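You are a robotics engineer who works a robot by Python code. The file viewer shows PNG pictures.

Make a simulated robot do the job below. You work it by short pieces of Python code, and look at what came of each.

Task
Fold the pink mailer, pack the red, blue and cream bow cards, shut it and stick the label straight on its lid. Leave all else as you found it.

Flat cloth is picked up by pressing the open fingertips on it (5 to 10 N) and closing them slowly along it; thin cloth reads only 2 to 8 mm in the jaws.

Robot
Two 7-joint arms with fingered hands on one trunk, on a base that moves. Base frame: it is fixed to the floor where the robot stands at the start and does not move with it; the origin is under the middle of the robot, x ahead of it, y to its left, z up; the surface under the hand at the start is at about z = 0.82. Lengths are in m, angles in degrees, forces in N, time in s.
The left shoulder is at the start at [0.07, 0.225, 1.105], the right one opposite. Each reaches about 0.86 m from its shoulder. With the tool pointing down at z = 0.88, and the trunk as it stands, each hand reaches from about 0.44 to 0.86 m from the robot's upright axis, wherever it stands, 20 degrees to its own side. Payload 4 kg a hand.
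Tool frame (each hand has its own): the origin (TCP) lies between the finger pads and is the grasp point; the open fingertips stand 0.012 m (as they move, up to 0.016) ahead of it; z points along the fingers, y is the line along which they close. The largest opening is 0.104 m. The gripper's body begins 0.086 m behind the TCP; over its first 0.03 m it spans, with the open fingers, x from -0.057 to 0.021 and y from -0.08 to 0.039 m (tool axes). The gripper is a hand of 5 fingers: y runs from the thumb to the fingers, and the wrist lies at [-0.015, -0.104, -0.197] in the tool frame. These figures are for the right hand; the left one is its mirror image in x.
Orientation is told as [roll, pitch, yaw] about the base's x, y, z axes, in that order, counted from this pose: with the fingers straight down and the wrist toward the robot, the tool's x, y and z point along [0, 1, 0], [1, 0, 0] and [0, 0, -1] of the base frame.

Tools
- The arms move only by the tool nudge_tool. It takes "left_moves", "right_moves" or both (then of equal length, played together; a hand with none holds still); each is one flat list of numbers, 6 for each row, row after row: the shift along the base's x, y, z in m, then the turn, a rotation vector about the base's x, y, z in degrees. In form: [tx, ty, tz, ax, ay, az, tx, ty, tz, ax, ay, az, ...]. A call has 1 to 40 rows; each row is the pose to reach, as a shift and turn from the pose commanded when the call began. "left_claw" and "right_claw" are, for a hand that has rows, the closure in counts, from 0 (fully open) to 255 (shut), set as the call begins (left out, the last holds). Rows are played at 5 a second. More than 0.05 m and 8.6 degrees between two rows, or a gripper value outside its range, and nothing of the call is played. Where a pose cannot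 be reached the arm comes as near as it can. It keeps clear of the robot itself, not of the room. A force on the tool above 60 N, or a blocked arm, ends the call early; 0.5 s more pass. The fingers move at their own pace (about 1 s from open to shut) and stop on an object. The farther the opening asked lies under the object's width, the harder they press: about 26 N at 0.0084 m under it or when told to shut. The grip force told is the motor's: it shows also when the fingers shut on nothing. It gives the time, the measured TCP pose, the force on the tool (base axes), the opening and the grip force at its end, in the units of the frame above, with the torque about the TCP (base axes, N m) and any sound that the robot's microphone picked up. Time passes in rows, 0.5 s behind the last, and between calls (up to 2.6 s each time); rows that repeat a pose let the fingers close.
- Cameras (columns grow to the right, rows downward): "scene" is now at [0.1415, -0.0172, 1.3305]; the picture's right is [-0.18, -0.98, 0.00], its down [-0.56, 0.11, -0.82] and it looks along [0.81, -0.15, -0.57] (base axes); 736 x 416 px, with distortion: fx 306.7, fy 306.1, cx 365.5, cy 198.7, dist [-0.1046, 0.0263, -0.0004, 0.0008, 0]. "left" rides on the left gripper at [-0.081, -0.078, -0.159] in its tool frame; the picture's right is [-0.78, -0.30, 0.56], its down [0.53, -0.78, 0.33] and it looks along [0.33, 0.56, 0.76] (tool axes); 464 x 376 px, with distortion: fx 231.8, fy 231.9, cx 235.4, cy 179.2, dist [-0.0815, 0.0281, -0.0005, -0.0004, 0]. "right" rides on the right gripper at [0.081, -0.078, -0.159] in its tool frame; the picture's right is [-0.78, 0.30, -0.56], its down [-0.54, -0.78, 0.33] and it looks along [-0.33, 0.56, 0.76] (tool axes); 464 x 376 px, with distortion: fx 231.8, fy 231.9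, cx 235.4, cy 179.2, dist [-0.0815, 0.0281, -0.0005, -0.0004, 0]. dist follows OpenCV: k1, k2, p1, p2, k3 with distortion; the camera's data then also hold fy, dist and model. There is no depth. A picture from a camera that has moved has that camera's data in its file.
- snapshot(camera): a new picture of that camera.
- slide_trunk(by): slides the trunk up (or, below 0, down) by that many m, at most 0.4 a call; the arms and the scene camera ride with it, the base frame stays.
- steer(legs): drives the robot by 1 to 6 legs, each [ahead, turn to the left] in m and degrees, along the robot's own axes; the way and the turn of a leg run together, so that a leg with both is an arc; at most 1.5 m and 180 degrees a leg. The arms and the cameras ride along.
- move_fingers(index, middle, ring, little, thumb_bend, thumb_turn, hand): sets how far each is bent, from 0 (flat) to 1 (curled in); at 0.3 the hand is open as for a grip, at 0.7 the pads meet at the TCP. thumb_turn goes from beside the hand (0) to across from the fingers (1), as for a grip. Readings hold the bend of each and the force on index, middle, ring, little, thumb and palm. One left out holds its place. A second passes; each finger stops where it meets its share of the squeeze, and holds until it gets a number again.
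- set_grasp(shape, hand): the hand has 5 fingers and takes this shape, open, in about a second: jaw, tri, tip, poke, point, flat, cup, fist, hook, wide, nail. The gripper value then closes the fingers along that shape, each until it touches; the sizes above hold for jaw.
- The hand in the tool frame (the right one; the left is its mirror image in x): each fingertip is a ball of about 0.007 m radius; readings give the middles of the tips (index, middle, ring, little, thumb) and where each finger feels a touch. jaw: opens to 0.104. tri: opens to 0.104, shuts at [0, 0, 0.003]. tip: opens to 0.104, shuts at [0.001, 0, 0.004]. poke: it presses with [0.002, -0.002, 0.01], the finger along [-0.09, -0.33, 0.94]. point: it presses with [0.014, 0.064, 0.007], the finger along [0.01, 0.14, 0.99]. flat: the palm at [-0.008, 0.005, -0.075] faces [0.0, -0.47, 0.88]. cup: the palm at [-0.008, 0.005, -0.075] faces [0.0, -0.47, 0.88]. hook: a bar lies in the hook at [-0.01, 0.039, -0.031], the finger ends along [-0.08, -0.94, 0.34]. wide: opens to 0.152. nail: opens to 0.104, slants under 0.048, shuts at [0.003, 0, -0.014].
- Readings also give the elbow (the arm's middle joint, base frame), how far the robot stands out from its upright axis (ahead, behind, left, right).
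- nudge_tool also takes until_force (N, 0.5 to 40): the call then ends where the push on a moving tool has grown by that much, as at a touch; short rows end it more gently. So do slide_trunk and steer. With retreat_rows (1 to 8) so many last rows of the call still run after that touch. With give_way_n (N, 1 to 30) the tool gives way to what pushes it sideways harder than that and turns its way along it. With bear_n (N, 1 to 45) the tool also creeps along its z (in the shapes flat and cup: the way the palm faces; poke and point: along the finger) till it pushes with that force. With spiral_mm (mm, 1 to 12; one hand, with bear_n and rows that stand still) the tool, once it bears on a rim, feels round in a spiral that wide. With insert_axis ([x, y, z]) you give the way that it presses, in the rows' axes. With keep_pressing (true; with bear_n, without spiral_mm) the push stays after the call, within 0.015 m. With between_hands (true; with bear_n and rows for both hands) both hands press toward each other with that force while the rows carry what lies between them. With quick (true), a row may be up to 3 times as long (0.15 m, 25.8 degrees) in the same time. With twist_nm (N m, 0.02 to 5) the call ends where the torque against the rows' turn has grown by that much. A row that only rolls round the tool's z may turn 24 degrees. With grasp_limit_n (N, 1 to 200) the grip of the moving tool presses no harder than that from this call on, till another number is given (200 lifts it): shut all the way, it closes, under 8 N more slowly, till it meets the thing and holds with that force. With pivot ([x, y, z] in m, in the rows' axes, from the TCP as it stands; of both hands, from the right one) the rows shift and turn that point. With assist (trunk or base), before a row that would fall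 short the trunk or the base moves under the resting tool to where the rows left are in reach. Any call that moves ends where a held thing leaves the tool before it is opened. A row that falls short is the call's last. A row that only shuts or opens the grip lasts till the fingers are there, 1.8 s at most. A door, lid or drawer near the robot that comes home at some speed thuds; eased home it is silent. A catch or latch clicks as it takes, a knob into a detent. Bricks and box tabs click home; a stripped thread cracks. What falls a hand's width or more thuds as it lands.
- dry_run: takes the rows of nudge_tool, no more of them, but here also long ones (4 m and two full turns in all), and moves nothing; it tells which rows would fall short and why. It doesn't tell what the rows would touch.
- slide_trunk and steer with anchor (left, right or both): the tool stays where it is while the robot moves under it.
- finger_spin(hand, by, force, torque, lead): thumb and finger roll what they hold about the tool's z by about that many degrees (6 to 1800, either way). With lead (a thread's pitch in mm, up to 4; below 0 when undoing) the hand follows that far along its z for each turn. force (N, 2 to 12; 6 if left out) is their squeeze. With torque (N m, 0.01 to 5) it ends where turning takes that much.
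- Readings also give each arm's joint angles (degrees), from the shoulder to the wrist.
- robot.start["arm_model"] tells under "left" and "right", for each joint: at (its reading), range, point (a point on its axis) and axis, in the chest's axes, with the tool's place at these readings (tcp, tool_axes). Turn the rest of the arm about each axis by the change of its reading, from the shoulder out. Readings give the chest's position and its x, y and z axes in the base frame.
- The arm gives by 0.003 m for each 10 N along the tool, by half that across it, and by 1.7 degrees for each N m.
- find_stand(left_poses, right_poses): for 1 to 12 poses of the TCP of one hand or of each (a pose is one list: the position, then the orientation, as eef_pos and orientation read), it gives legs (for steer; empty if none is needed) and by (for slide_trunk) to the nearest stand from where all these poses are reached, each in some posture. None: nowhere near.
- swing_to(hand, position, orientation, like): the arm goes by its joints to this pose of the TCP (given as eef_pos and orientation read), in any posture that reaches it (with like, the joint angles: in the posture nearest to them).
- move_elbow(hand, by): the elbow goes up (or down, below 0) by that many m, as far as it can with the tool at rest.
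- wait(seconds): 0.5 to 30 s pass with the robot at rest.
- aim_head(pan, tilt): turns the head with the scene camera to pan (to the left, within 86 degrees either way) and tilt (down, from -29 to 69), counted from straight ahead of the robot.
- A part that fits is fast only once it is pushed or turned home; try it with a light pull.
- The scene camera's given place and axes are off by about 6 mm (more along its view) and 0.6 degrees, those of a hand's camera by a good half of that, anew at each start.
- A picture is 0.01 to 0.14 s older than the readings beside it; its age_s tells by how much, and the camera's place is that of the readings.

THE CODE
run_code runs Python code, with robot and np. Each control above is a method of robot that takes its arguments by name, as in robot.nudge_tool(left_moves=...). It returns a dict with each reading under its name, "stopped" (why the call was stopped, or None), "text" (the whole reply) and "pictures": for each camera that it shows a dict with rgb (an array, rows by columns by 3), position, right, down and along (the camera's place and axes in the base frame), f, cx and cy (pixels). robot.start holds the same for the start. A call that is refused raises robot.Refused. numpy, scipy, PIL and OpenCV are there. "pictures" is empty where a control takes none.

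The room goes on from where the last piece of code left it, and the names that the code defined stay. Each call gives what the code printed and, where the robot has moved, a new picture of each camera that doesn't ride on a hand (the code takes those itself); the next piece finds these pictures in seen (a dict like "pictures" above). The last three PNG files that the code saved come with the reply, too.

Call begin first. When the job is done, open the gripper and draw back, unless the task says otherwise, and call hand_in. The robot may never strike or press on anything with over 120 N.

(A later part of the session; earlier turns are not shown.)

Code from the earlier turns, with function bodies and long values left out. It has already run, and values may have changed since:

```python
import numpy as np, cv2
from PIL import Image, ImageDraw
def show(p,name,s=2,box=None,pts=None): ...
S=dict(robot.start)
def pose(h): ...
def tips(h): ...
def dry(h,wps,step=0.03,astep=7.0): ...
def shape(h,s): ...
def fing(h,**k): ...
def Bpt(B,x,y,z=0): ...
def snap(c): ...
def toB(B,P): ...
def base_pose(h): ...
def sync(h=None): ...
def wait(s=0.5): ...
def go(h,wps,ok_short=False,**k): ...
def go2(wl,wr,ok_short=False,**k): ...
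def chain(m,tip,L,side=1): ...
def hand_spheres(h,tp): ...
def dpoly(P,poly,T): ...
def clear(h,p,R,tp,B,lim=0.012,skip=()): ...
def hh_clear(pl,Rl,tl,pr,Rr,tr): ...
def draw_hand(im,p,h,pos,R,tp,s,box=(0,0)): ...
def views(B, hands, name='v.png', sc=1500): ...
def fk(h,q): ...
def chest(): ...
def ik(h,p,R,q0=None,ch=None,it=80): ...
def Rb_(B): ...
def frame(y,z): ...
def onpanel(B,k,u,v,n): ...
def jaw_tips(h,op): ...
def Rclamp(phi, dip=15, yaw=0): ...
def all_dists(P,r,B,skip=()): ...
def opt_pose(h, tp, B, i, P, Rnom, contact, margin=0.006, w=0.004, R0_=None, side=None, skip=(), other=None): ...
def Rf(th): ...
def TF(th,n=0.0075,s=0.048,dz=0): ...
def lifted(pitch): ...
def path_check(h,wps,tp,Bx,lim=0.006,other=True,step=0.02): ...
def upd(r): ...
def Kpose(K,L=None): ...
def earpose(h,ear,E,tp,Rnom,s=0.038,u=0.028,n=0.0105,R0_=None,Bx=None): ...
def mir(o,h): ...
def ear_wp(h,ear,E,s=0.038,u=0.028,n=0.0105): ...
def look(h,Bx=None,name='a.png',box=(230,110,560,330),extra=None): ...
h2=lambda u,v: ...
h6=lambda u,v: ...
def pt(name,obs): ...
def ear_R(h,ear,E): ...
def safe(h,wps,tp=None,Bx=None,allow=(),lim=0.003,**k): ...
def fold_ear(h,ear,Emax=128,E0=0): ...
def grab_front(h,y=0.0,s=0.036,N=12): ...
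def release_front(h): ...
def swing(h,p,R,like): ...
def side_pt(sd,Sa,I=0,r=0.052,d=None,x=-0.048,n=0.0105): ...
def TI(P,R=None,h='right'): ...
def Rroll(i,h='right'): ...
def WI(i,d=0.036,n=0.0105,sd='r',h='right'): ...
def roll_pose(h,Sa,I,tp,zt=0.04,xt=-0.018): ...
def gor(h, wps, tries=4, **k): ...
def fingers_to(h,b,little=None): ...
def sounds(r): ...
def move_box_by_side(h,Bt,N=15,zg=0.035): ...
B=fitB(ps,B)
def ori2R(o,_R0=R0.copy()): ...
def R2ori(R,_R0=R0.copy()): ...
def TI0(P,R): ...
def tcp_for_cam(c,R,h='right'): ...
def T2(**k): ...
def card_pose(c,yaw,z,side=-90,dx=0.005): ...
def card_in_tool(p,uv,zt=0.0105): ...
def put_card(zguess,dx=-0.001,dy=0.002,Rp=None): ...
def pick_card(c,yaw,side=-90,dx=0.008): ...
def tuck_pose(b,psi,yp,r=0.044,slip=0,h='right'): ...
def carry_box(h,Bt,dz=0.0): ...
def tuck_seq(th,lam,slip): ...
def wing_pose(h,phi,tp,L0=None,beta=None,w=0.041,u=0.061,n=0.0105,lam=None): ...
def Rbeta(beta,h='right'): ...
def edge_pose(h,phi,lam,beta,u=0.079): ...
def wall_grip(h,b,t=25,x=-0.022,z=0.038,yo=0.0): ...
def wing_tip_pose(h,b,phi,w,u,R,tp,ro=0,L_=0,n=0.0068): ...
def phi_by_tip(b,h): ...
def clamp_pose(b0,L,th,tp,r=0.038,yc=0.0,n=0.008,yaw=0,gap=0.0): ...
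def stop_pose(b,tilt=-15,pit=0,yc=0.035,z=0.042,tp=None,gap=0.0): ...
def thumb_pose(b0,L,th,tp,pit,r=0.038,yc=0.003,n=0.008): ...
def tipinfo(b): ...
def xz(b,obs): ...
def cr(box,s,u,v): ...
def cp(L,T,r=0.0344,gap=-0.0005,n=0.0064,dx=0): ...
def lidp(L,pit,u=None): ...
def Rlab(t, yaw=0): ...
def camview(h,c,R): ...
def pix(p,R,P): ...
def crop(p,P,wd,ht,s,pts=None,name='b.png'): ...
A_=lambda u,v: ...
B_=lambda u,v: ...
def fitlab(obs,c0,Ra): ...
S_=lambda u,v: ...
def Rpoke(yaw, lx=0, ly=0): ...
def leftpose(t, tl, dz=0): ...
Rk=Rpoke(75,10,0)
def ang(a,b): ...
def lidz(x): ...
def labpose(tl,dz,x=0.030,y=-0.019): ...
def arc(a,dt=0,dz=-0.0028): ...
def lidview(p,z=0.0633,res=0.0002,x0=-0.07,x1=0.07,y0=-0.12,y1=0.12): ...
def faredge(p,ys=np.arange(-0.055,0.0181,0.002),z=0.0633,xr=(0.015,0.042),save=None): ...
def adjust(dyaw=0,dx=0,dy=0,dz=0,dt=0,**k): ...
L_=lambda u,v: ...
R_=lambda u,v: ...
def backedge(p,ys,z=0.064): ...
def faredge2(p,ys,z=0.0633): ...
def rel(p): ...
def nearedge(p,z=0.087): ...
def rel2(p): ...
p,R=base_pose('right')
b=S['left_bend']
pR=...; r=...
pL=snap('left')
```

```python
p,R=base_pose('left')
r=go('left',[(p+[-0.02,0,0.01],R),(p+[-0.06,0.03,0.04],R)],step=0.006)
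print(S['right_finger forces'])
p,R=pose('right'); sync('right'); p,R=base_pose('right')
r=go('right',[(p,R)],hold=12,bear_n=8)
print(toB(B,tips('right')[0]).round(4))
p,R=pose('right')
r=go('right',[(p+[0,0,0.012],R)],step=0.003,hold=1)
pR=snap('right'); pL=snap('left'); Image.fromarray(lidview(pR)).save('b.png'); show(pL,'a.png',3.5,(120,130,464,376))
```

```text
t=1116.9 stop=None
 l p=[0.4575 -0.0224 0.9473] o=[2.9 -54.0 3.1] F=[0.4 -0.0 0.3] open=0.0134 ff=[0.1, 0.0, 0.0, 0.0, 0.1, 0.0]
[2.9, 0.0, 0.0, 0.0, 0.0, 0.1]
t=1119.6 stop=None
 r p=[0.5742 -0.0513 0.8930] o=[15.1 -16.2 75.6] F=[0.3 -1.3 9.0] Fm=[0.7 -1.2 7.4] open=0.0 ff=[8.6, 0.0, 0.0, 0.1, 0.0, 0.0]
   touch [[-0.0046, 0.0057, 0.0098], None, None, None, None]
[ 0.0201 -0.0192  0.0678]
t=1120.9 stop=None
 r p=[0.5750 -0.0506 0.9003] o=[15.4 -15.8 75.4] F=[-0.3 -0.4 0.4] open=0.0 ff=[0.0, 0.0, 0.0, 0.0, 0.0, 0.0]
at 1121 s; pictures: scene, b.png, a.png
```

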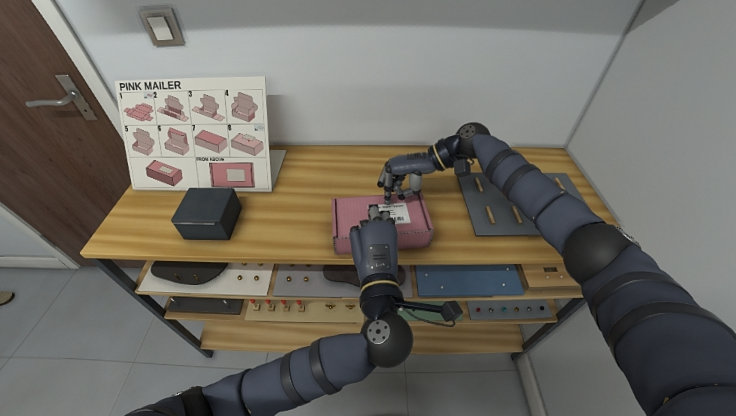

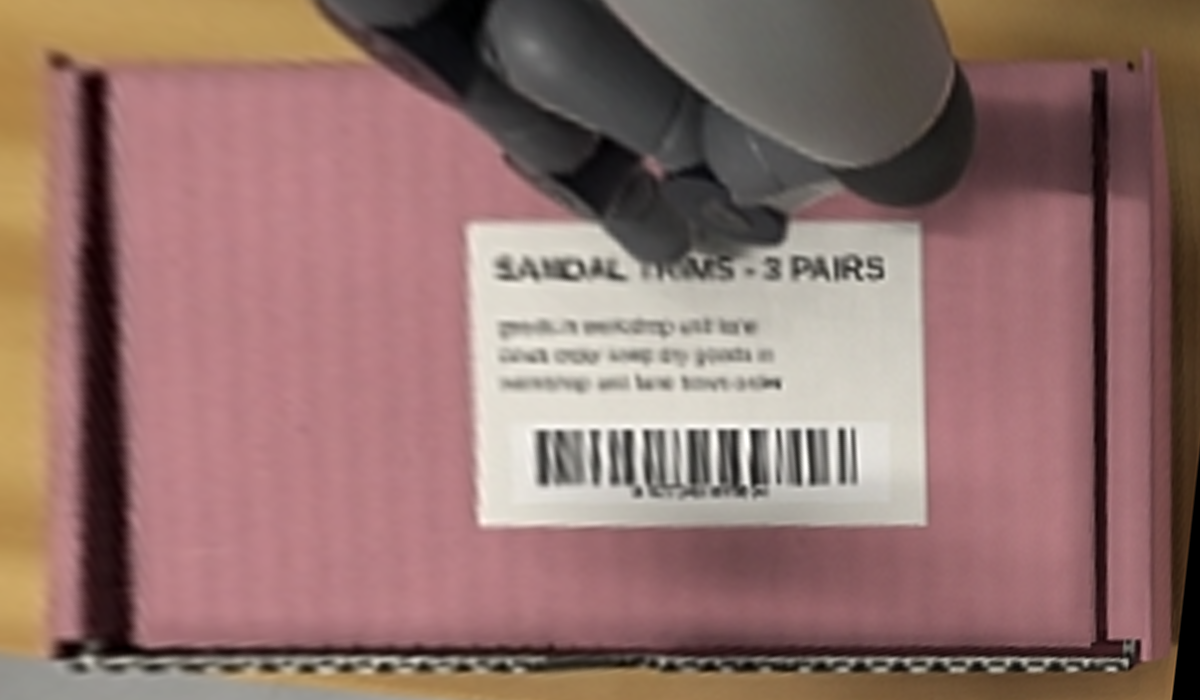

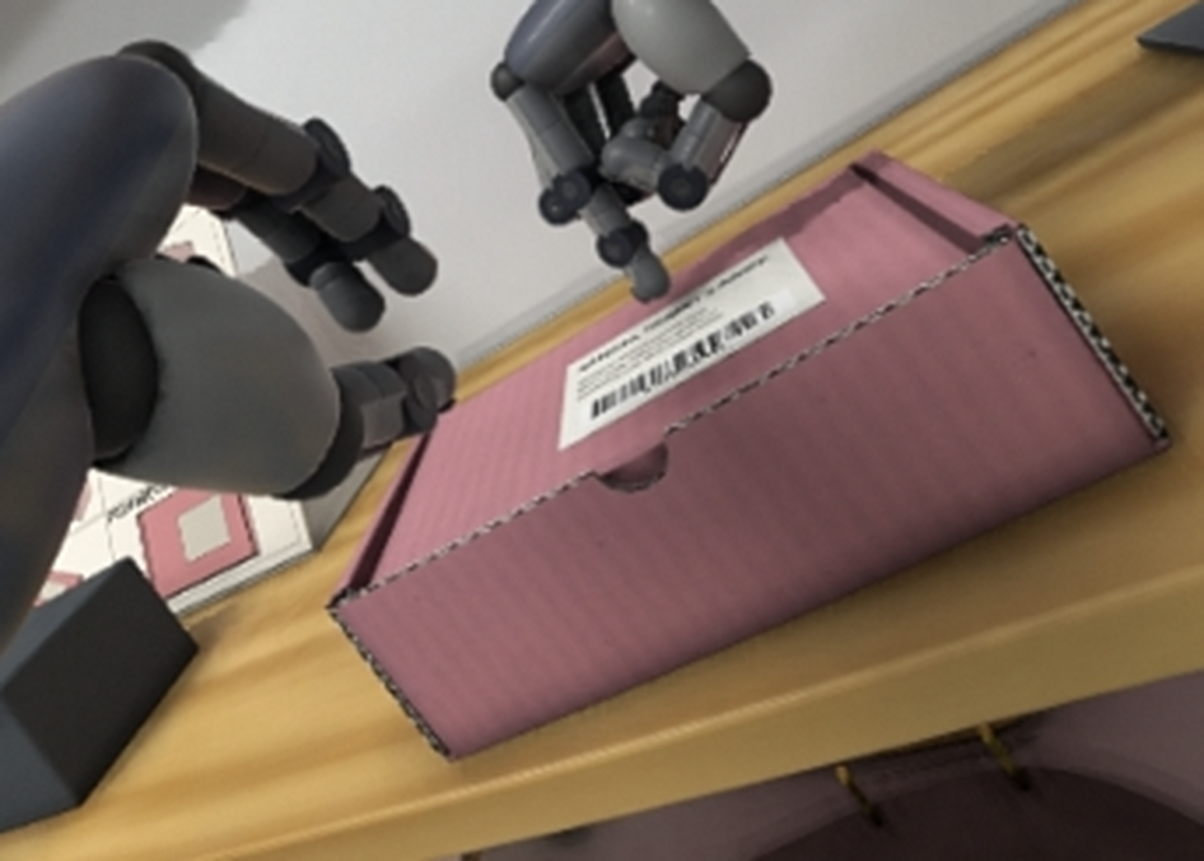

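```python
p,R=base_pose('left')
r=go('left',[(p+[-0.03,0.04,0.01],R)],step=0.012,quiet=True)
tpk=np.array(S['right_fingertips'])
def tipat(x,y,hh): return Bpt(B,x,y,0.0615+0.03*x+0.007+hh)-Rk@tpk[0]
cx_,cy_=-0.003,-0.0185
pts=[(0,0),(0.02,0.035),(-0.02,0.035),(-0.02,0),(-0.02,-0.035),(0.02,-0.035),(0,-0.022),(0,0.022)]
print(hh_clear(*pose('left'),S['left_fingertips'],tipat(cx_-0.02,cy_+0.035,0),Rk,tpk))
for dx,dy in pts:
    r=go('right',[(tipat(cx_+dx,cy_+dy,0.008),Rk),(tipat(cx_+dx,cy_+dy,0.001),Rk)],step=0.006,hold=1,quiet=True)
    r=go('right',[(tipat(cx_+dx,cy_+dy,0.001),Rk)],hold=14,bear_n=9,quiet=True)
    print((dx,dy),toB(B,tips('right')[0]).round(4),S['right_finger forces'][0],S.get('right_mean force'),r['stopped'],sounds(r))
    r=go('right',[(tipat(cx_+dx,cy_+dy,0.008),Rk)],step=0.004,quiet=True)
pR=snap('right'); pL=snap('left'); Image.fromarray(lidview(pR)).save('b.png'); show(pL,'a.png',3.5,(120,130,464,376))
```

```text
('index_tip', 'index', 81)
(0, 0) [-0.0053 -0.0168  0.068 ] 9.7 [1.26, -0.56, 7.99] None []
(0.02, 0.035) [0.0175 0.0156 0.0686] 9.4 [0.12, -1.59, 8.08] None []
(-0.02, 0.035) [-0.0234  0.0174  0.0664] 9.4 [0.74, -0.99, 7.93] None []
(-0.02, 0) [-0.029  -0.0256  0.0689] 7.0 [1.42, 1.27, 7.71] None []
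(-0.02, -0.035) [-0.0277 -0.0574  0.0679] 7.9 [1.09, 0.43, 7.79] None []
(0.02, -0.035) [ 0.0173 -0.0536  0.0697] 8.1 [0.58, -0.58, 8.47] None []
(0, -0.022) [-0.0049 -0.0391  0.0681] 9.5 [1.26, -0.75, 8.25] None []
(0, 0.022) [-0.0046  0.0042  0.0674] 9.5 [0.21, -1.65, 8.24] None []
at 1173 s; pictures: scene, b.png, a.png
```

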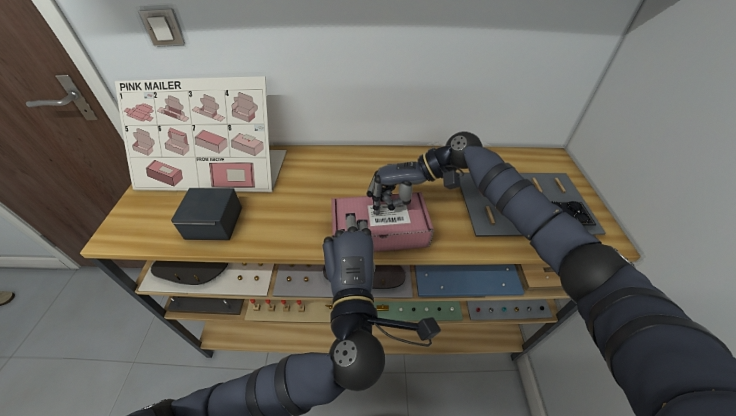

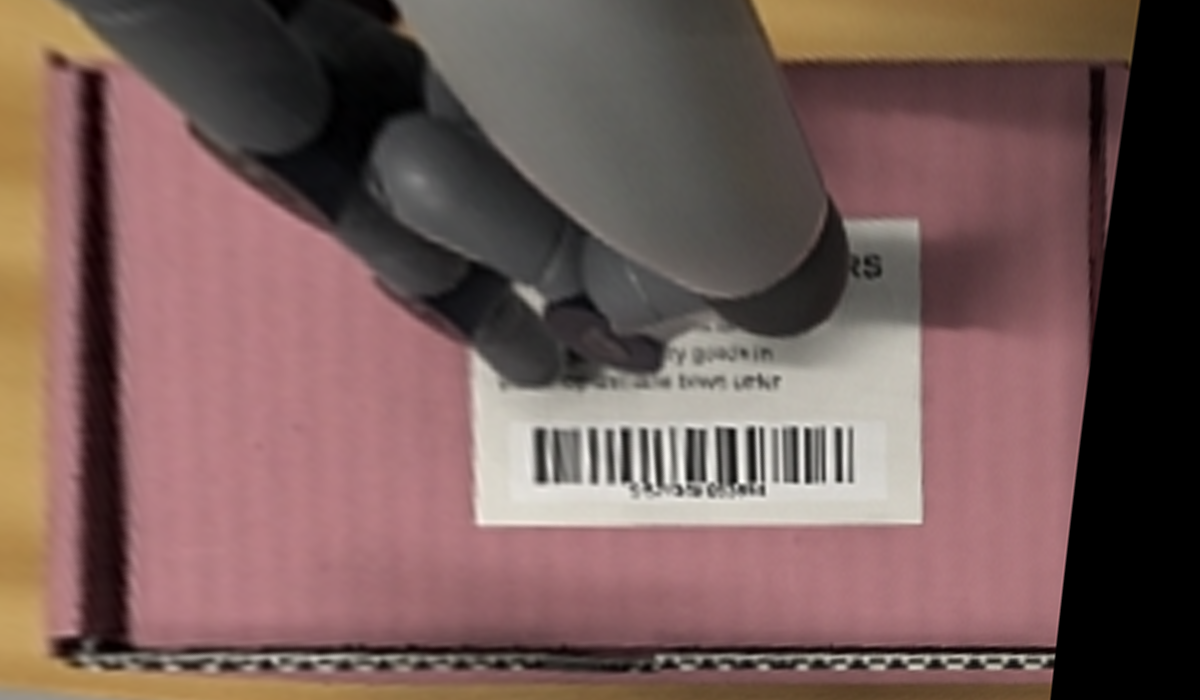

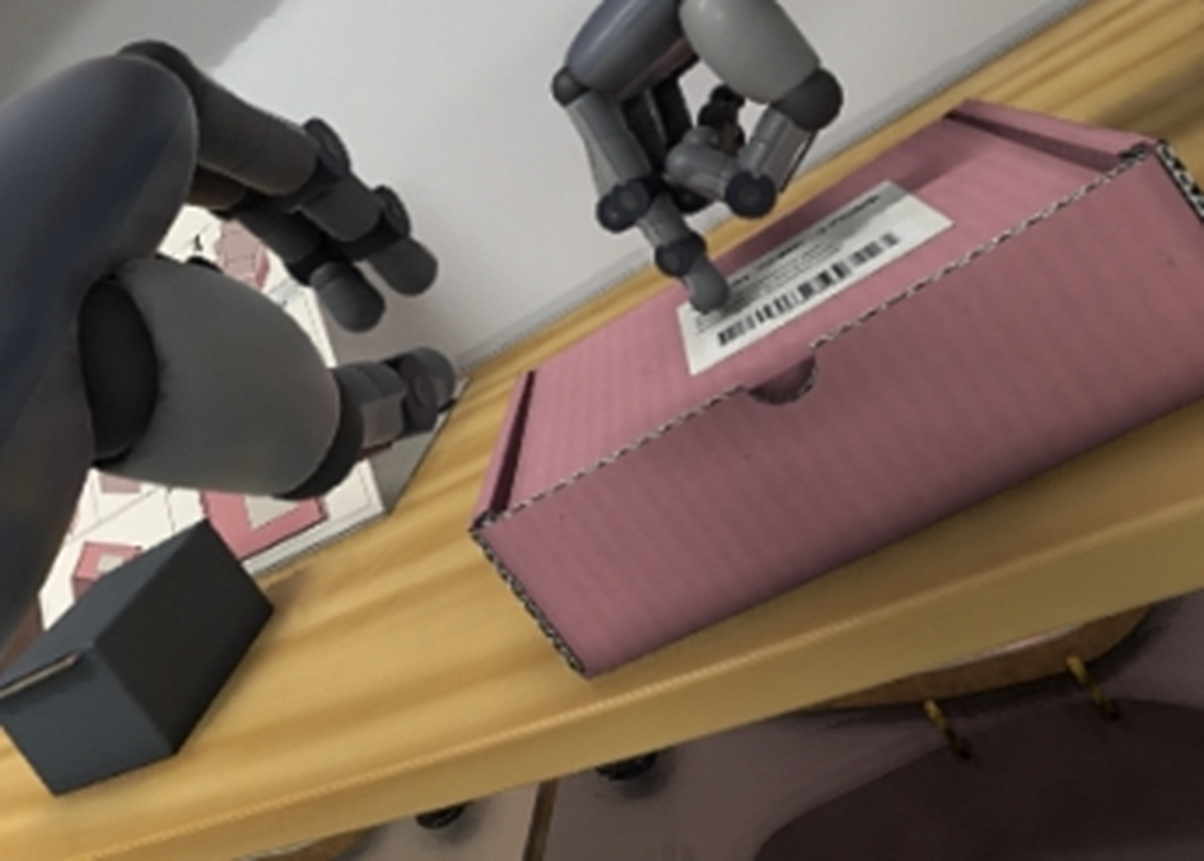

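```python
def labmeas(p):
    im=lidview(p,z=0.0625).astype(float); s=(im[...,0]-im[...,1])/(im[...,0]+1)
    # near edge of the label against the dark slit at the lid's front
    col=slice(500,900); prof=s[:,col].mean(1); g=im[:,col,1].mean(1)
    i=500+np.argmax(prof[500:560]>0.14); j=620+np.argmin(g[620:680]); return i,j,(j-i)*0.2
r=go('right',[(tipat(cx_,cy_,0.008),Rk),(tipat(cx_,cy_,0.001),Rk)],step=0.006,hold=1,quiet=True)
r=go('right',[(tipat(cx_,cy_,0.001),Rk)],hold=8,bear_n=2)
pL0=snap('left'); pR=snap('right'); print(labmeas(pR))
for k in range(3):
    sync('right'); p,R=base_pose('right')
    r=go('right',[(p+Rb_(B)@np.array([0.002,0,0]),R)],step=0.001,hold=4,bear_n=2); print(toB(B,tips('right')[0]).round(4))
    pR=snap('right'); print(labmeas(pR))
pL1=snap('left')
d=np.abs(pL1['rgb'].astype(int)-pL0['rgb'].astype(int)).clip(0,60)*4
Image.fromarray(np.vstack([pL1['rgb'][130:376,120:464],d.astype(np.uint8)[130:376,120:464]])).resize((344*3,492*3),Image.LANCZOS).save('a.png')
Image.fromarray(lidview(pR)).save('b.png')
```

```text
t=1177.1 stop=None
 r p=[0.5499 -0.0504 0.8935] o=[15.7 -16.0 75.4] F=[-0.7 0.3 2.7] Fm=[-0.5 0.5 1.3] open=0.0 ff=[2.7, 0.0, 0.0, 0.0, 0.1, 0.0]
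   touch [[-0.003, 0.0034, 0.0094], None, None, None, None]
(np.int64(523), np.int64(648), np.float64(25.0))
t=1178.5 stop=None
 r p=[0.5525 -0.0522 0.8928] o=[15.7 -16.0 75.4] F=[-0.3 -0.8 2.0] Fm=[-0.9 0.3 2.1] open=0.0 ff=[2.8, 0.1, 0.1, 0.0, 0.0, 0.0]
   touch [[-0.0033, 0.0033, 0.0098], None, None, None, None]
[-0.0026 -0.0215  0.0674]
(np.int64(524), np.int64(649), np.float64(25.0))
t=1179.9 stop=None
 r p=[0.5557 -0.0513 0.8944] o=[15.6 -16.0 75.4] F=[-1.1 -0.2 4.1] Fm=[-0.5 -0.5 2.1] open=0.0 ff=[2.6, 0.0, 0.0, 0.0, 0.1, 0.0]
   touch [[-0.0028, 0.0016, 0.0085], None, None, None, None]
[ 0.0007 -0.0225  0.0695]
(np.int64(523), np.int64(647), np.float64(24.8))
t=1181.6 stop=None
 r p=[0.5566 -0.0506 0.8939] o=[15.7 -16.0 75.4] F=[-0.5 0.0 2.2] Fm=[-0.8 -0.4 2.7] open=0.0 ff=[2.4, 0.1, 0.0, 0.0, 0.0, 0.0]
   touch [[-0.0042, 0.0063, 0.01], None, None, None, None]
[ 0.0026 -0.0175  0.0688]
(np.int64(529), np.int64(654), np.float64(25.0))
at 1182 s; pictures: scene, a.png, b.png
```

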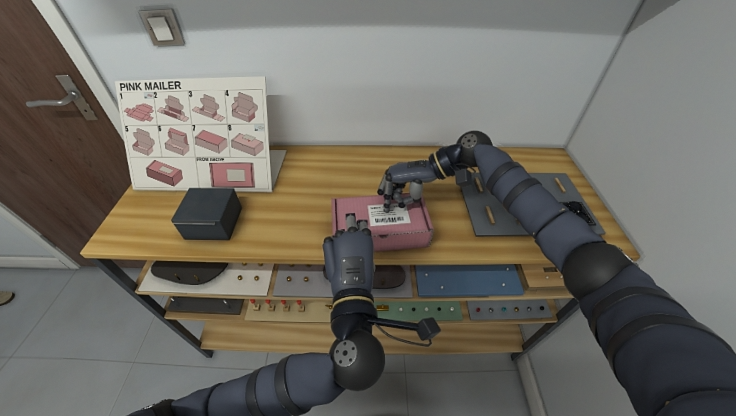

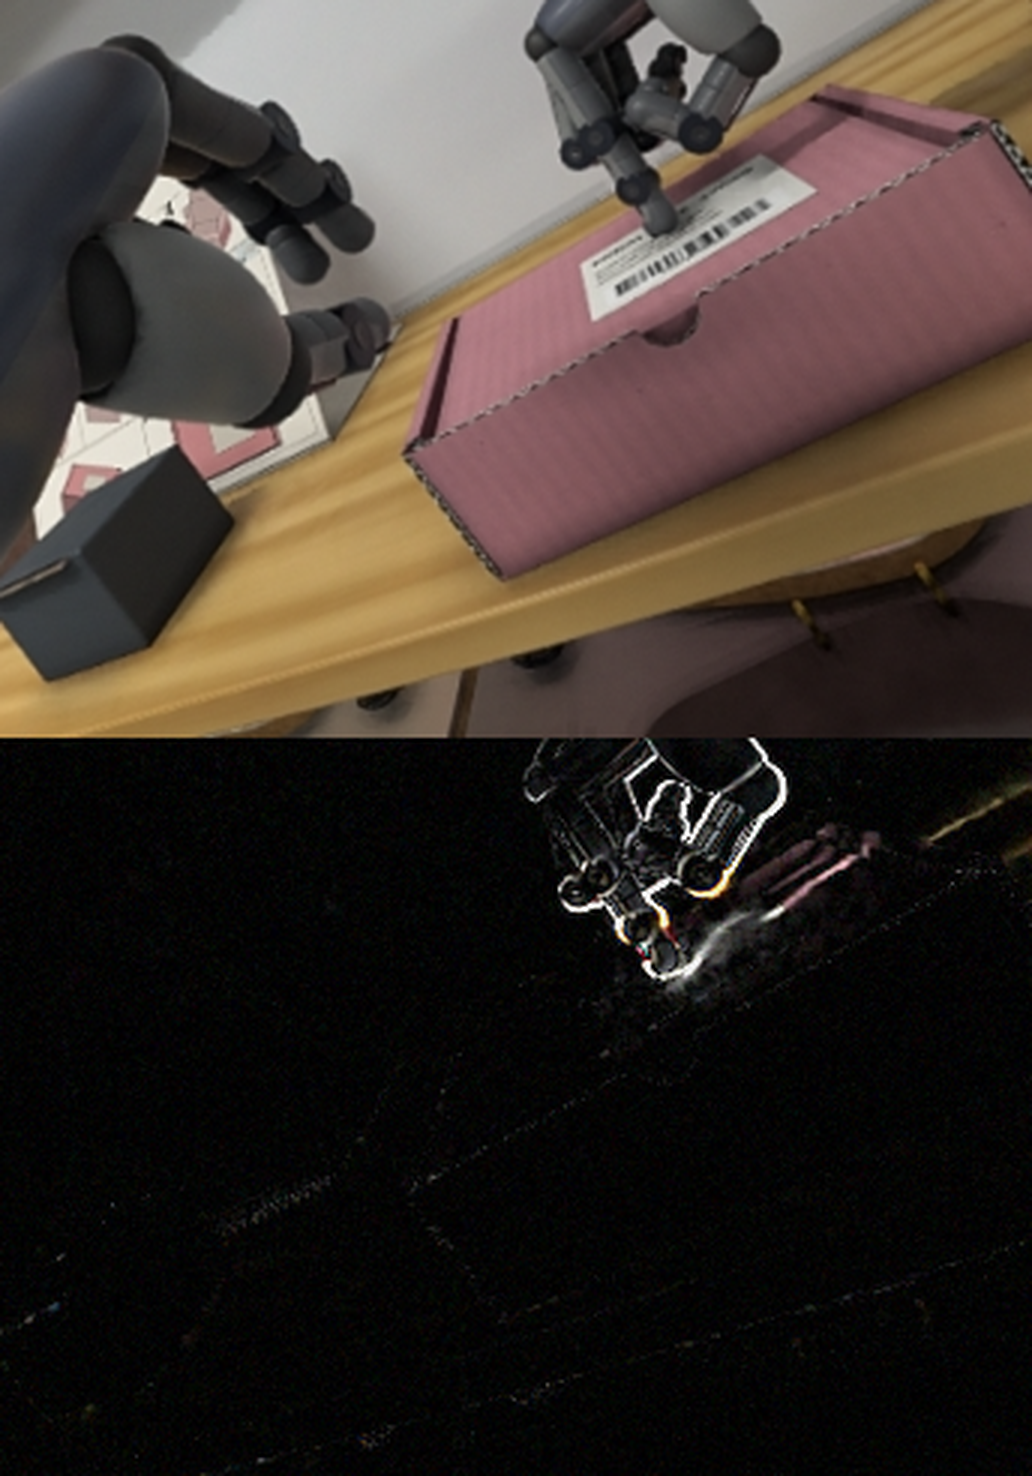

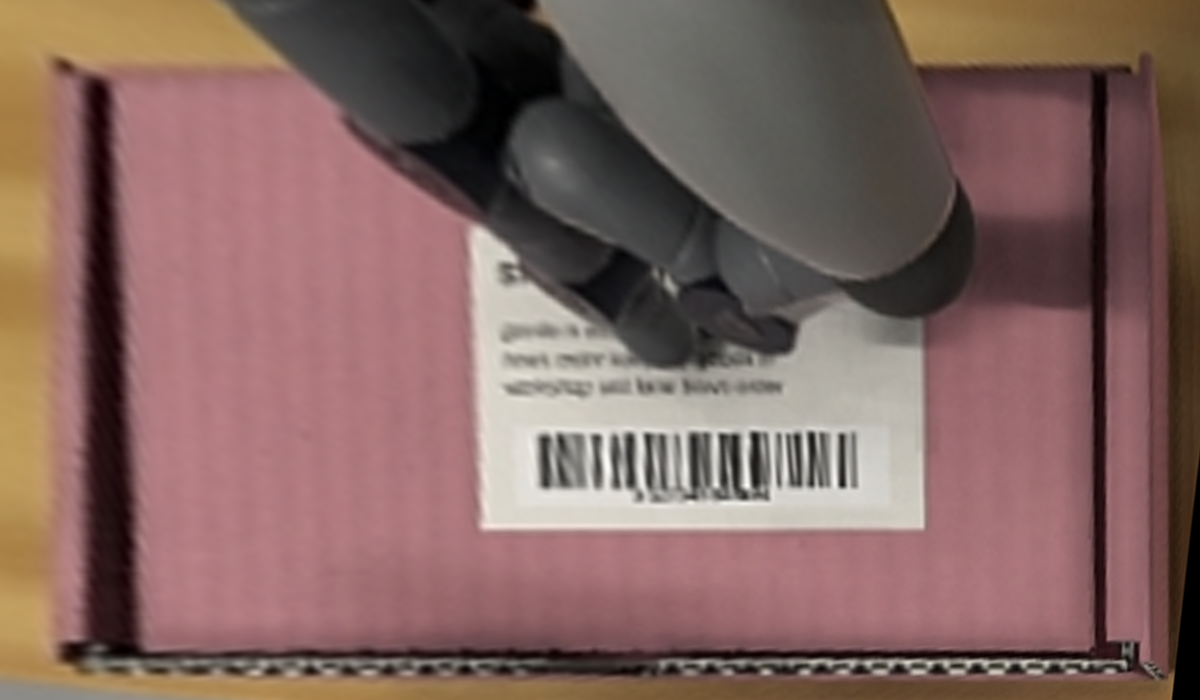

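```python
p,R=pose('right'); r=go('right',[(p+[0,0,0.008],Rk)],step=0.004,quiet=True)
for dx,sg in ((0.018,1),(0,-1),(-0.018,1)):
    y0,y1=cy_-sg*0.035,cy_+sg*0.035
    r=go('right',[(tipat(cx_+dx,y0,0.008),Rk),(tipat(cx_+dx,y0,0.001),Rk)],step=0.008,hold=1,quiet=True)
    r=go('right',[(tipat(cx_+dx,y0,0.001),Rk)],hold=6,bear_n=6,quiet=True)
    sync('right'); p,R=base_pose('right')
    r=go('right',[(p+Rb_(B)@np.array([0,y1-y0,0]),R)],step=0.004,hold=2,bear_n=6)
    print(toB(B,tips('right')[0]).round(4))
    r=go('right',[(tipat(cx_+dx,y1,0.008),Rk)],step=0.004,quiet=True)
r=go('right',[(tipat(0.03,-0.05,0.06),Rk)],step=0.01,hold=2,quiet=True)
pR=snap('right'); Image.fromarray(lidview(pR)).save('b.png'); print(labmeas(pR))
```

```text
t=1190.0 stop=None
 r p=[0.5648 -0.0145 0.8923] o=[15.7 -16.2 75.3] F=[-0.6 -2.8 6.3] Fm=[-0.1 -2.4 6.0] open=0.0 ff=[5.9, 0.1, 0.1, 0.0, 0.0, 0.1]
   touch [[-0.0034, 0.0032, 0.0106], None, None, None, None]
[0.0141 0.0155 0.0677]
t=1198.7 stop=None
 r p=[0.5530 -0.0820 0.8922] o=[15.4 -16.1 75.6] F=[0.6 1.7 6.9] Fm=[0.3 2.2 6.0] open=0.0 ff=[6.1, 0.1, 0.1, 0.1, 0.1, 0.0]
   touch [[-0.0017, -0.005, 0.0067], None, None, None, None]
[-0.0073 -0.0567  0.0691]
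t=1207.4 stop=None
 r p=[0.5308 -0.0169 0.8930] o=[15.0 -16.3 75.3] F=[-0.8 -2.5 6.8] Fm=[-0.4 -2.1 6.8] open=0.0 ff=[6.0, 0.0, 0.0, 0.1, 0.0, 0.0]
   touch [[-0.0044, 0.0045, 0.0103], None, None, None, None]
[-0.019   0.0182  0.0674]
(np.int64(517), np.int64(643), np.float64(25.200000000000003))
at 1211 s; pictures: scene, b.png
```

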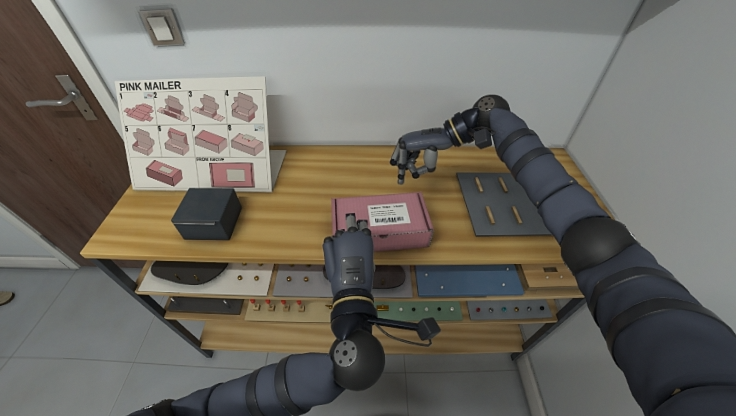

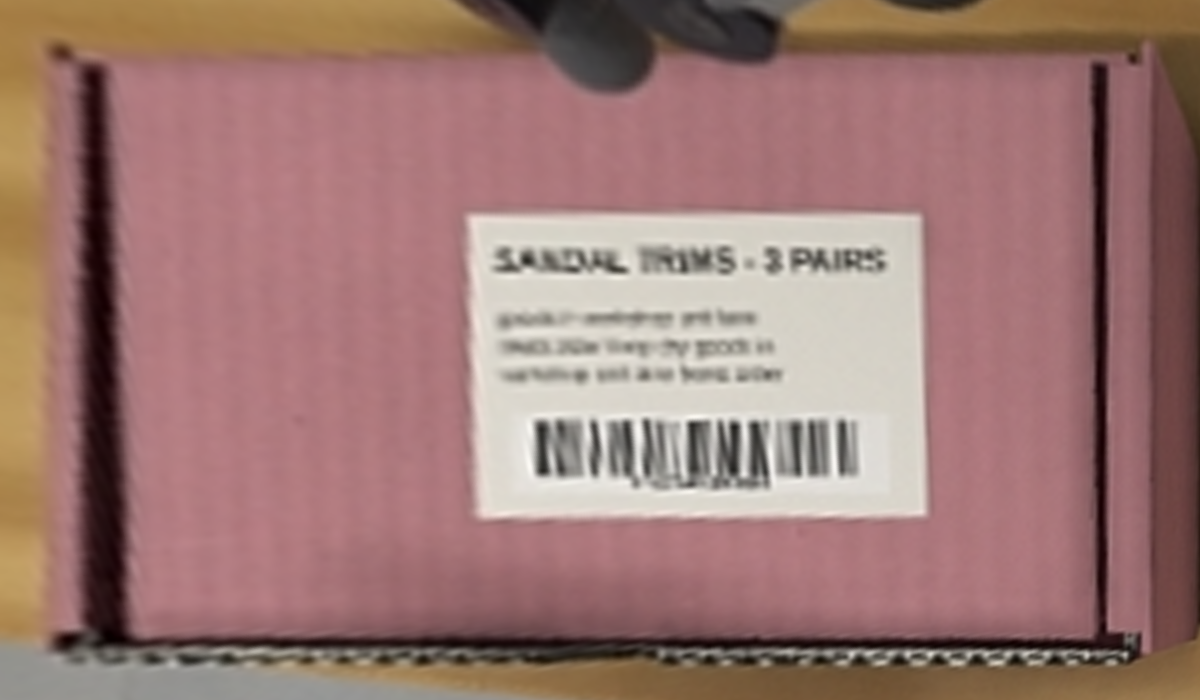

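```python
r=go('right',[(tipat(0.035,-0.085,0.085),Rk)],step=0.01,hold=1,quiet=True)
p,R=base_pose('left')
r=go('left',[(p+[0,0,0.04],R)],step=0.012,quiet=True)
r=shape('left','jaw'); r=go('left',[base_pose('left')],claw=0,hold=3,grasp_limit_n=200,quiet=True); tj=np.array(S['left_fingertips']); print(tj)
Rt=Rb_(B)@Rlab(68)
def padat(hh): return Bpt(B,-0.008,-0.0185,0.0615+0.007+hh)-Rt@((tj[0]+tj[1])/2),Rt
wl=[padat(0.05),padat(0.004)]
print(path_check('left',wl,tj,B,0.012),dry('left',wl))
```

```text
[[-0.0066  0.0582  0.003 ]
 [ 0.0108  0.0603  0.0039]
 [ 0.0274  0.0592  0.    ]
 [ 0.0412  0.0539 -0.0169]
 [ 0.     -0.0591  0.0018]]
{'L': ('middle_tip', 1, 9)} every row is in reach
at 1216 s; pictures: scene
```

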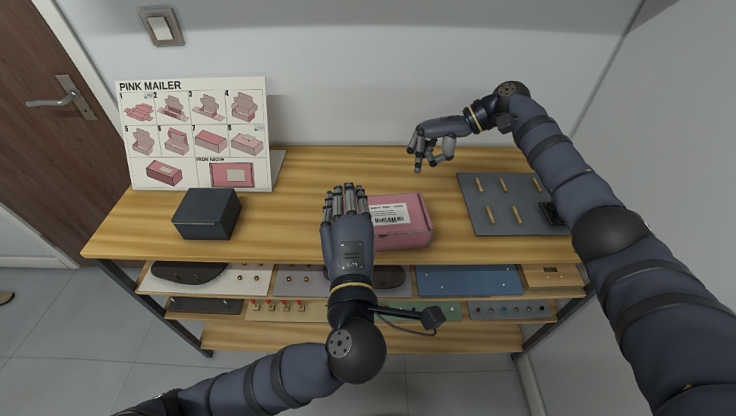

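```python
r=go('left',wl,step=0.012,astep=5,hold=2)
p,R=base_pose('left')
for dz in np.arange(0.002,0.0101,0.001):
    r=go('left',[(p-[0,0,dz],R)],step=0.001,hold=3,quiet=True)
    if sum(S['left_finger forces'][:3])>2.0 or r['stopped']: break
print(dz,S['left_finger forces'],S['left_mean force'])
pR0=snap('right'); p,R=base_pose('left')
for dx in (0.002,0.004,0.006):
    r=go('left',[(p+Rb_(B)@np.array([dx,0,0]),R)],step=0.001,hold=3)
pR1=snap('right')
p,R=base_pose('left'); r=go('left',[(p+[0,0,0.01],R),(p+[-0.03,0.02,0.07],R)],step=0.006,hold=1,quiet=True)
pR2=snap('right')
Image.fromarray(np.vstack([lidview(pR0),lidview(pR2)])).save('b.png')
```

```text
t=1219.2 stop=None
 l p=[0.4904 -0.0584 0.8762] o=[0.2 -21.9 5.9] F=[-0.9 0.6 -0.4] Fm=[-0.4 -0.4 -0.5] open=0.1011 ff=[0.0, 0.0, 0.0, 0.0, 0.0, 0.0]
0.008 [0.3, 2.5, 0.1, 0.0, 0.1, 0.0] [-0.24, 0.54, 2.78]
t=1227.0 stop=None
 l p=[0.4903 -0.0568 0.8716] o=[0.3 -22.4 6.0] F=[-1.0 0.6 3.7] Fm=[-0.6 0.4 3.4] open=0.1013 ff=[0.0, 3.2, 0.0, 0.0, 0.1, 0.0]
   touch [None, [0.0098, 0.06, 0.0105], None, None, None]
t=1228.3 stop=None
 l p=[0.4923 -0.0565 0.8701] o=[0.3 -22.4 6.1] F=[-0.3 1.3 3.1] Fm=[-1.5 0.4 3.5] open=0.1011 ff=[0.1, 2.8, 0.0, 0.0, 0.0, 0.1]
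   touch [None, [0.0087, 0.0608, 0.0114], None, None, None]
t=1229.6 stop=None
 l p=[0.4940 -0.0572 0.8725] o=[0.3 -22.2 6.0] F=[-1.0 -0.1 3.4] Fm=[-1.6 -0.3 2.5] open=0.1011 ff=[0.0, 2.4, 0.0, 0.1, 0.1, 0.1]
   touch [None, [0.0108, 0.0618, 0.0107], None, None, None]
at 1233 s; pictures: scene, b.png
```

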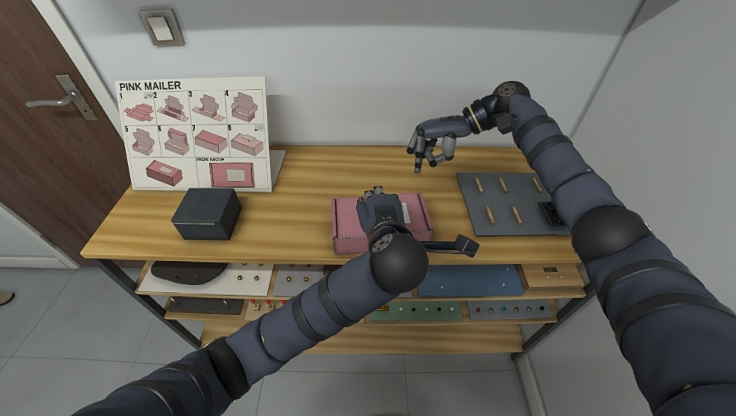

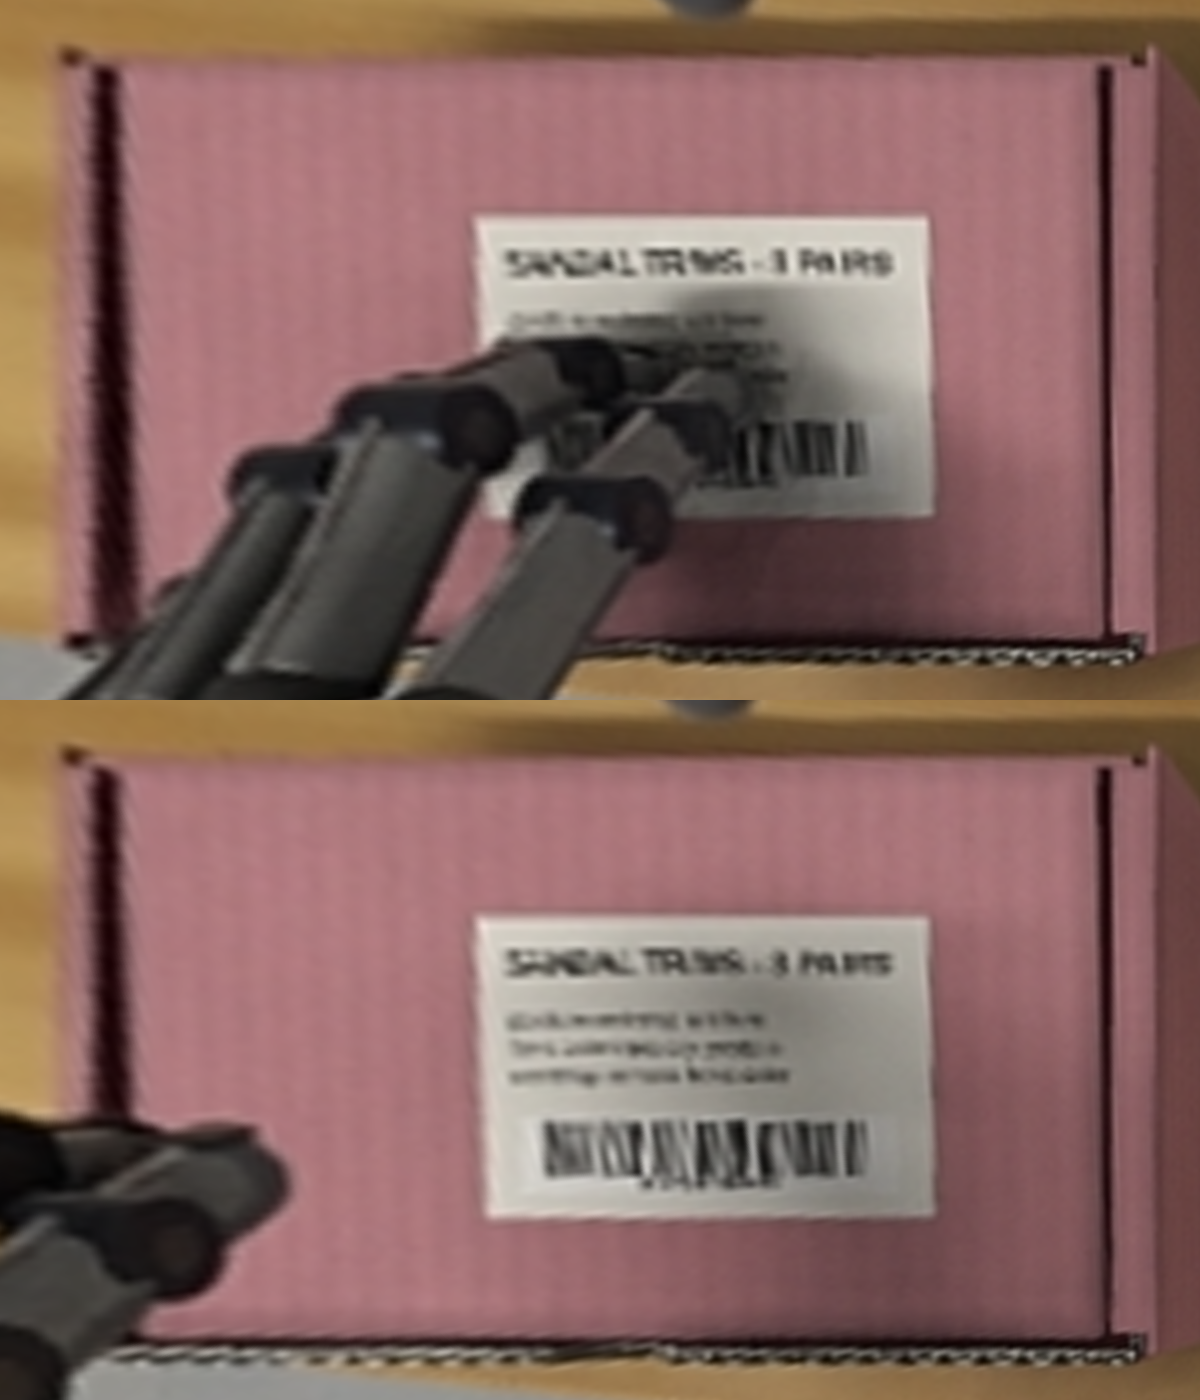

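```python
r=go('left',[padat(0.02),padat(0.002)],step=0.012,astep=5,hold=2,quiet=True)
p,R=base_pose('left')
for dz in np.arange(0.003,0.0101,0.001):
    r=go('left',[(p-[0,0,dz],R)],step=0.001,hold=3,quiet=True)
    if sum(S['left_finger forces'][:3])>2.5 or r['stopped']: break
print(dz,S['left_finger forces'],S['left_mean force'])
p,R=base_pose('left')
for dx in (0.005,0.008,0.011,0.014):
    r=go('left',[(p+Rb_(B)@np.array([dx,0,0]),R)],step=0.001,hold=5,quiet=True); print(dx,S['left_mean force'],S['left_finger forces'][:3],toB(B,tips('left')[1]).round(4),labmeas(snap('right')))
p,R=base_pose('left'); r=go('left',[(p+[0,0,0.01],R),(p+[-0.04,0.03,0.08],R)],step=0.006,hold=1,quiet=True)
pR3=snap('right')
Image.fromarray(np.vstack([lidview(pR2,x1=0.08),lidview(pR3,x1=0.08)])).save('b.png')
```

```text
0.007 [0.2, 3.1, 0.0, 0.0, 0.1, 0.0] [-0.45, 0.63, 3.43]
0.005 [-2.02, -0.09, 4.57] [0.0, 4.9, 0.1] [-0.0055 -0.0109  0.0666] (np.int64(523), np.int64(645), np.float64(24.400000000000002))
0.008 [-1.18, -0.02, 3.67] [0.1, 3.9, 0.0] [-0.0009 -0.0103  0.0662] (np.int64(523), np.int64(645), np.float64(24.400000000000002))
0.011 [-1.8, 0.14, 3.75] [0.1, 4.2, 0.0] [ 0.0025 -0.01    0.0672] (np.int64(523), np.int64(646), np.float64(24.6))
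0.014 [-1.81, 0.46, 4.22] [0.0, 3.3, 0.0] [ 0.0062 -0.0098  0.068 ] (np.int64(523), np.int64(646), np.float64(24.6))
at 1251 s; pictures: scene, b.png
```

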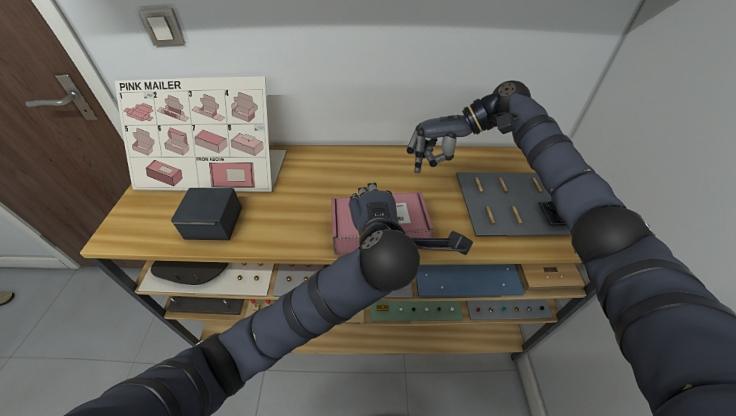

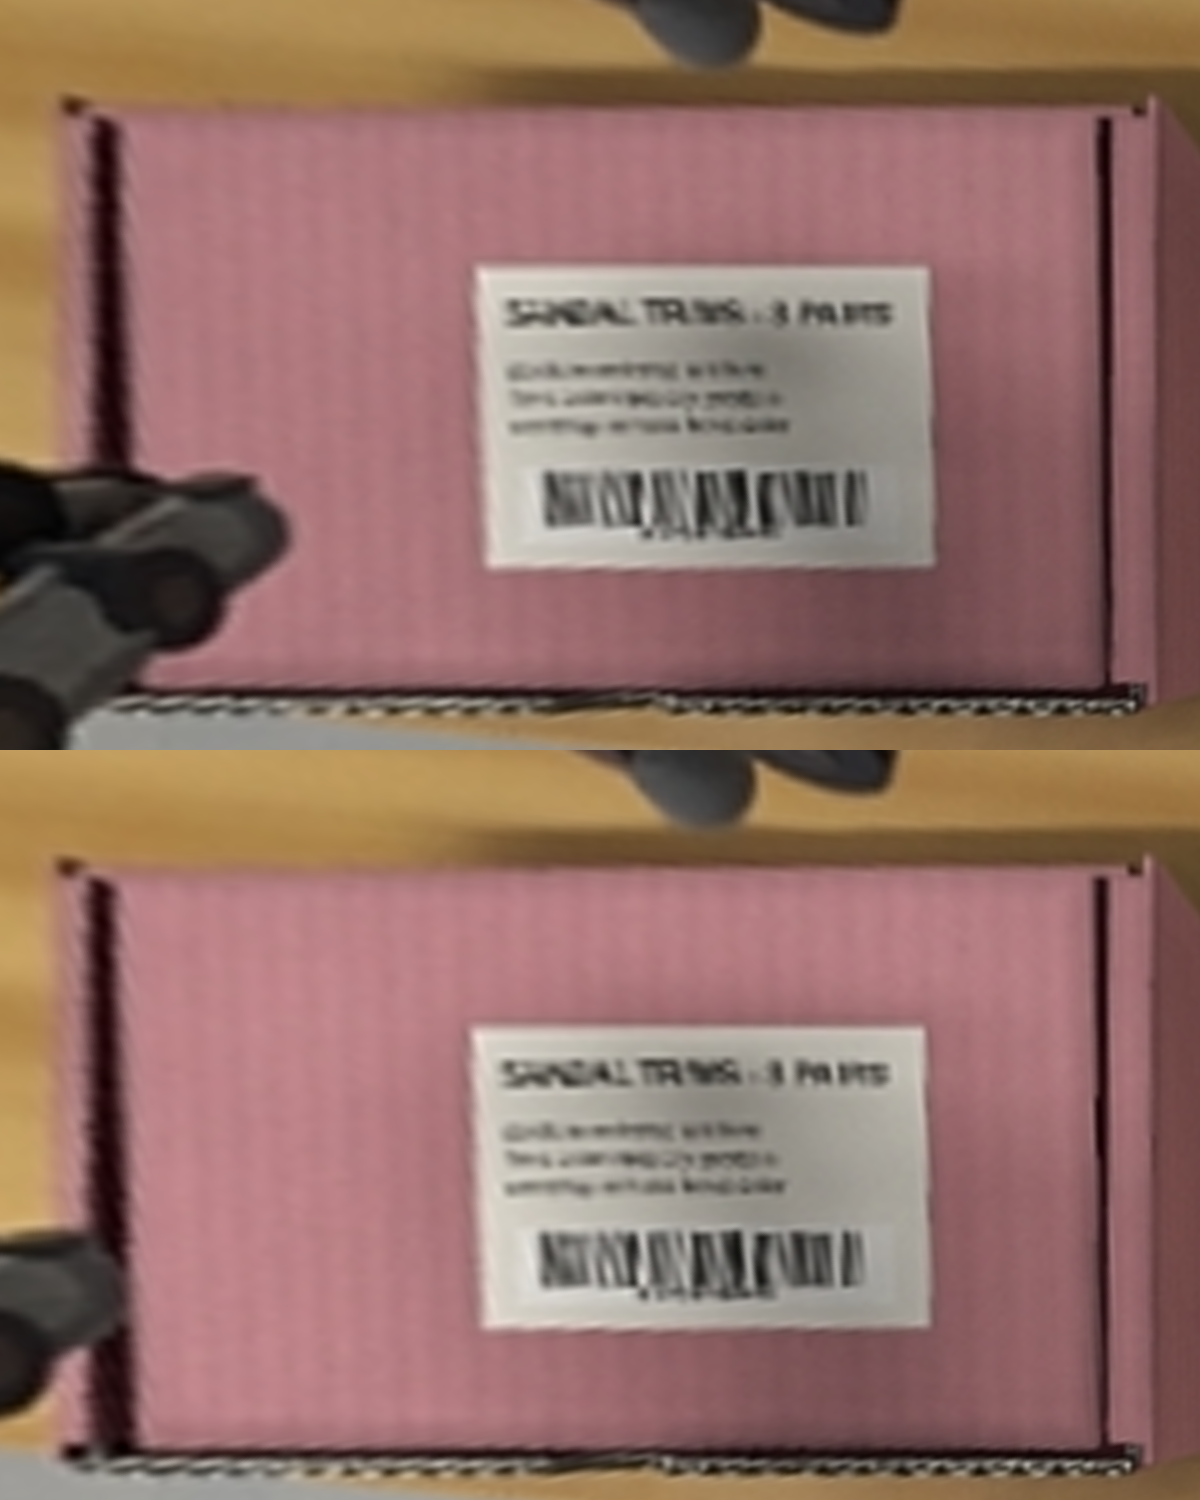

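```python
p,R=base_pose('left'); r=go('left',[(p+[-0.03,0,0.02],R)],step=0.012,quiet=True)
r=shape('left','flat'); tf=np.array(S['left_fingertips']); print(tf)
Rt=Rb_(B)@Rlab(82)
print([ (Rt@(t-tf[1])).round(4) for t in tf])
def padat(hh): return Bpt(B,-0.006,-0.0185,0.0615+0.007+hh)-Rt@tf[1],Rt
wl=[padat(0.05),padat(0.006)]
print(path_check('left',wl,tf,B,0.015),dry('left',wl), wl[1][0])
```

```text
[[-0.0107  0.0913 -0.0192]
 [ 0.011   0.1035 -0.0177]
 [ 0.0313  0.0941 -0.021 ]
 [ 0.0527  0.0721 -0.031 ]
 [-0.0479  0.0517 -0.0441]]
[array([-0.0099, -0.0229, -0.0002]), array([0., 0., 0.]), array([-0.0119,  0.0191,  0.002 ]), array([-0.0373,  0.0379,  0.0088]), array([-0.0483, -0.0645,  0.0189])]
{'L': ('index_tip', 3, 6)} every row is in reach [ 0.44777677 -0.07017856  0.86556784]
at 1253 s; pictures: scene
```

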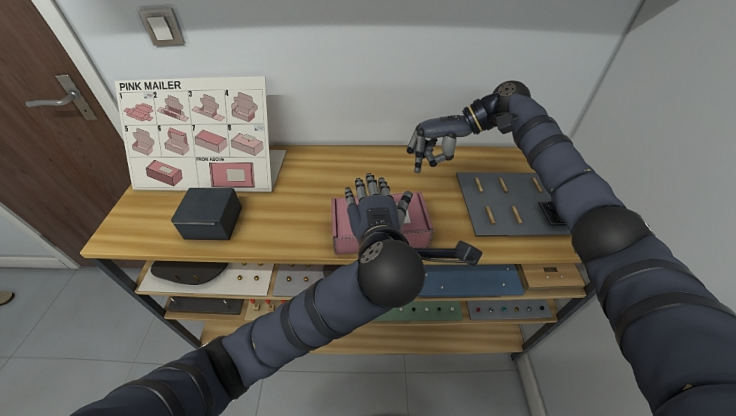

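```python
r=go('left',wl,step=0.012,astep=5,hold=2,quiet=True)
p,R=base_pose('left')
for dz in np.arange(0.004,0.0141,0.001):
    r=go('left',[(p-[0,0,dz],R)],step=0.001,hold=3,quiet=True)
    if sum(S['left_finger forces'][:5])>2.3 or r['stopped']: break
print(dz,S['left_finger forces'],S['left_mean force'],S.get('left_touch'))
p,R=base_pose('left')
for dx in (0.002,0.004,0.007,0.010):
    r=go('left',[(p+Rb_(B)@np.array([dx,0,0]),R)],step=0.001,hold=5,quiet=True); pq=snap('right'); print(dx,S['left_mean force'],S['left_finger forces'][:3],toB(B,tips('left')[1]).round(4),np.round(backedge(pq,np.arange(-0.09,0.09,0.004))[:2],4))
p,R=base_pose('left'); r=go('left',[(p+[0,0,0.012],R),(p+[-0.06,0.03,0.08],R)],step=0.006,hold=1,quiet=True)
pR4=snap('right')
Image.fromarray(np.vstack([lidview(pR3,x1=0.08),lidview(pR4,x1=0.08)])).save('b.png')
```

```text
0.013000000000000001 [0.1, 2.9, 0.1, 0.0, 0.1, 0.1] [0.09, 0.2, 2.91] [None, [0.011, 0.1045, -0.0132], None, None, None]
0.002 [0.0, -0.18, 0.73] [0.0, 1.3, 0.0] [ 0.001  -0.0184  0.0667] [0.3416 0.0567]
0.004 [0.13, 0.08, 2.48] [0.1, 2.5, 0.1] [ 0.0002 -0.0194  0.068 ] [0.3271 0.0567]
0.007 [-1.24, 0.33, 2.71] [0.0, 2.5, 0.0] [ 0.0019 -0.0192  0.0667] [0.3693 0.0571]
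0.01 [-1.47, 0.11, 2.45] [0.0, 2.7, 0.0] [ 0.006  -0.019   0.0666] [0.4814 0.0582]
at 1277 s; pictures: scene, b.png
```

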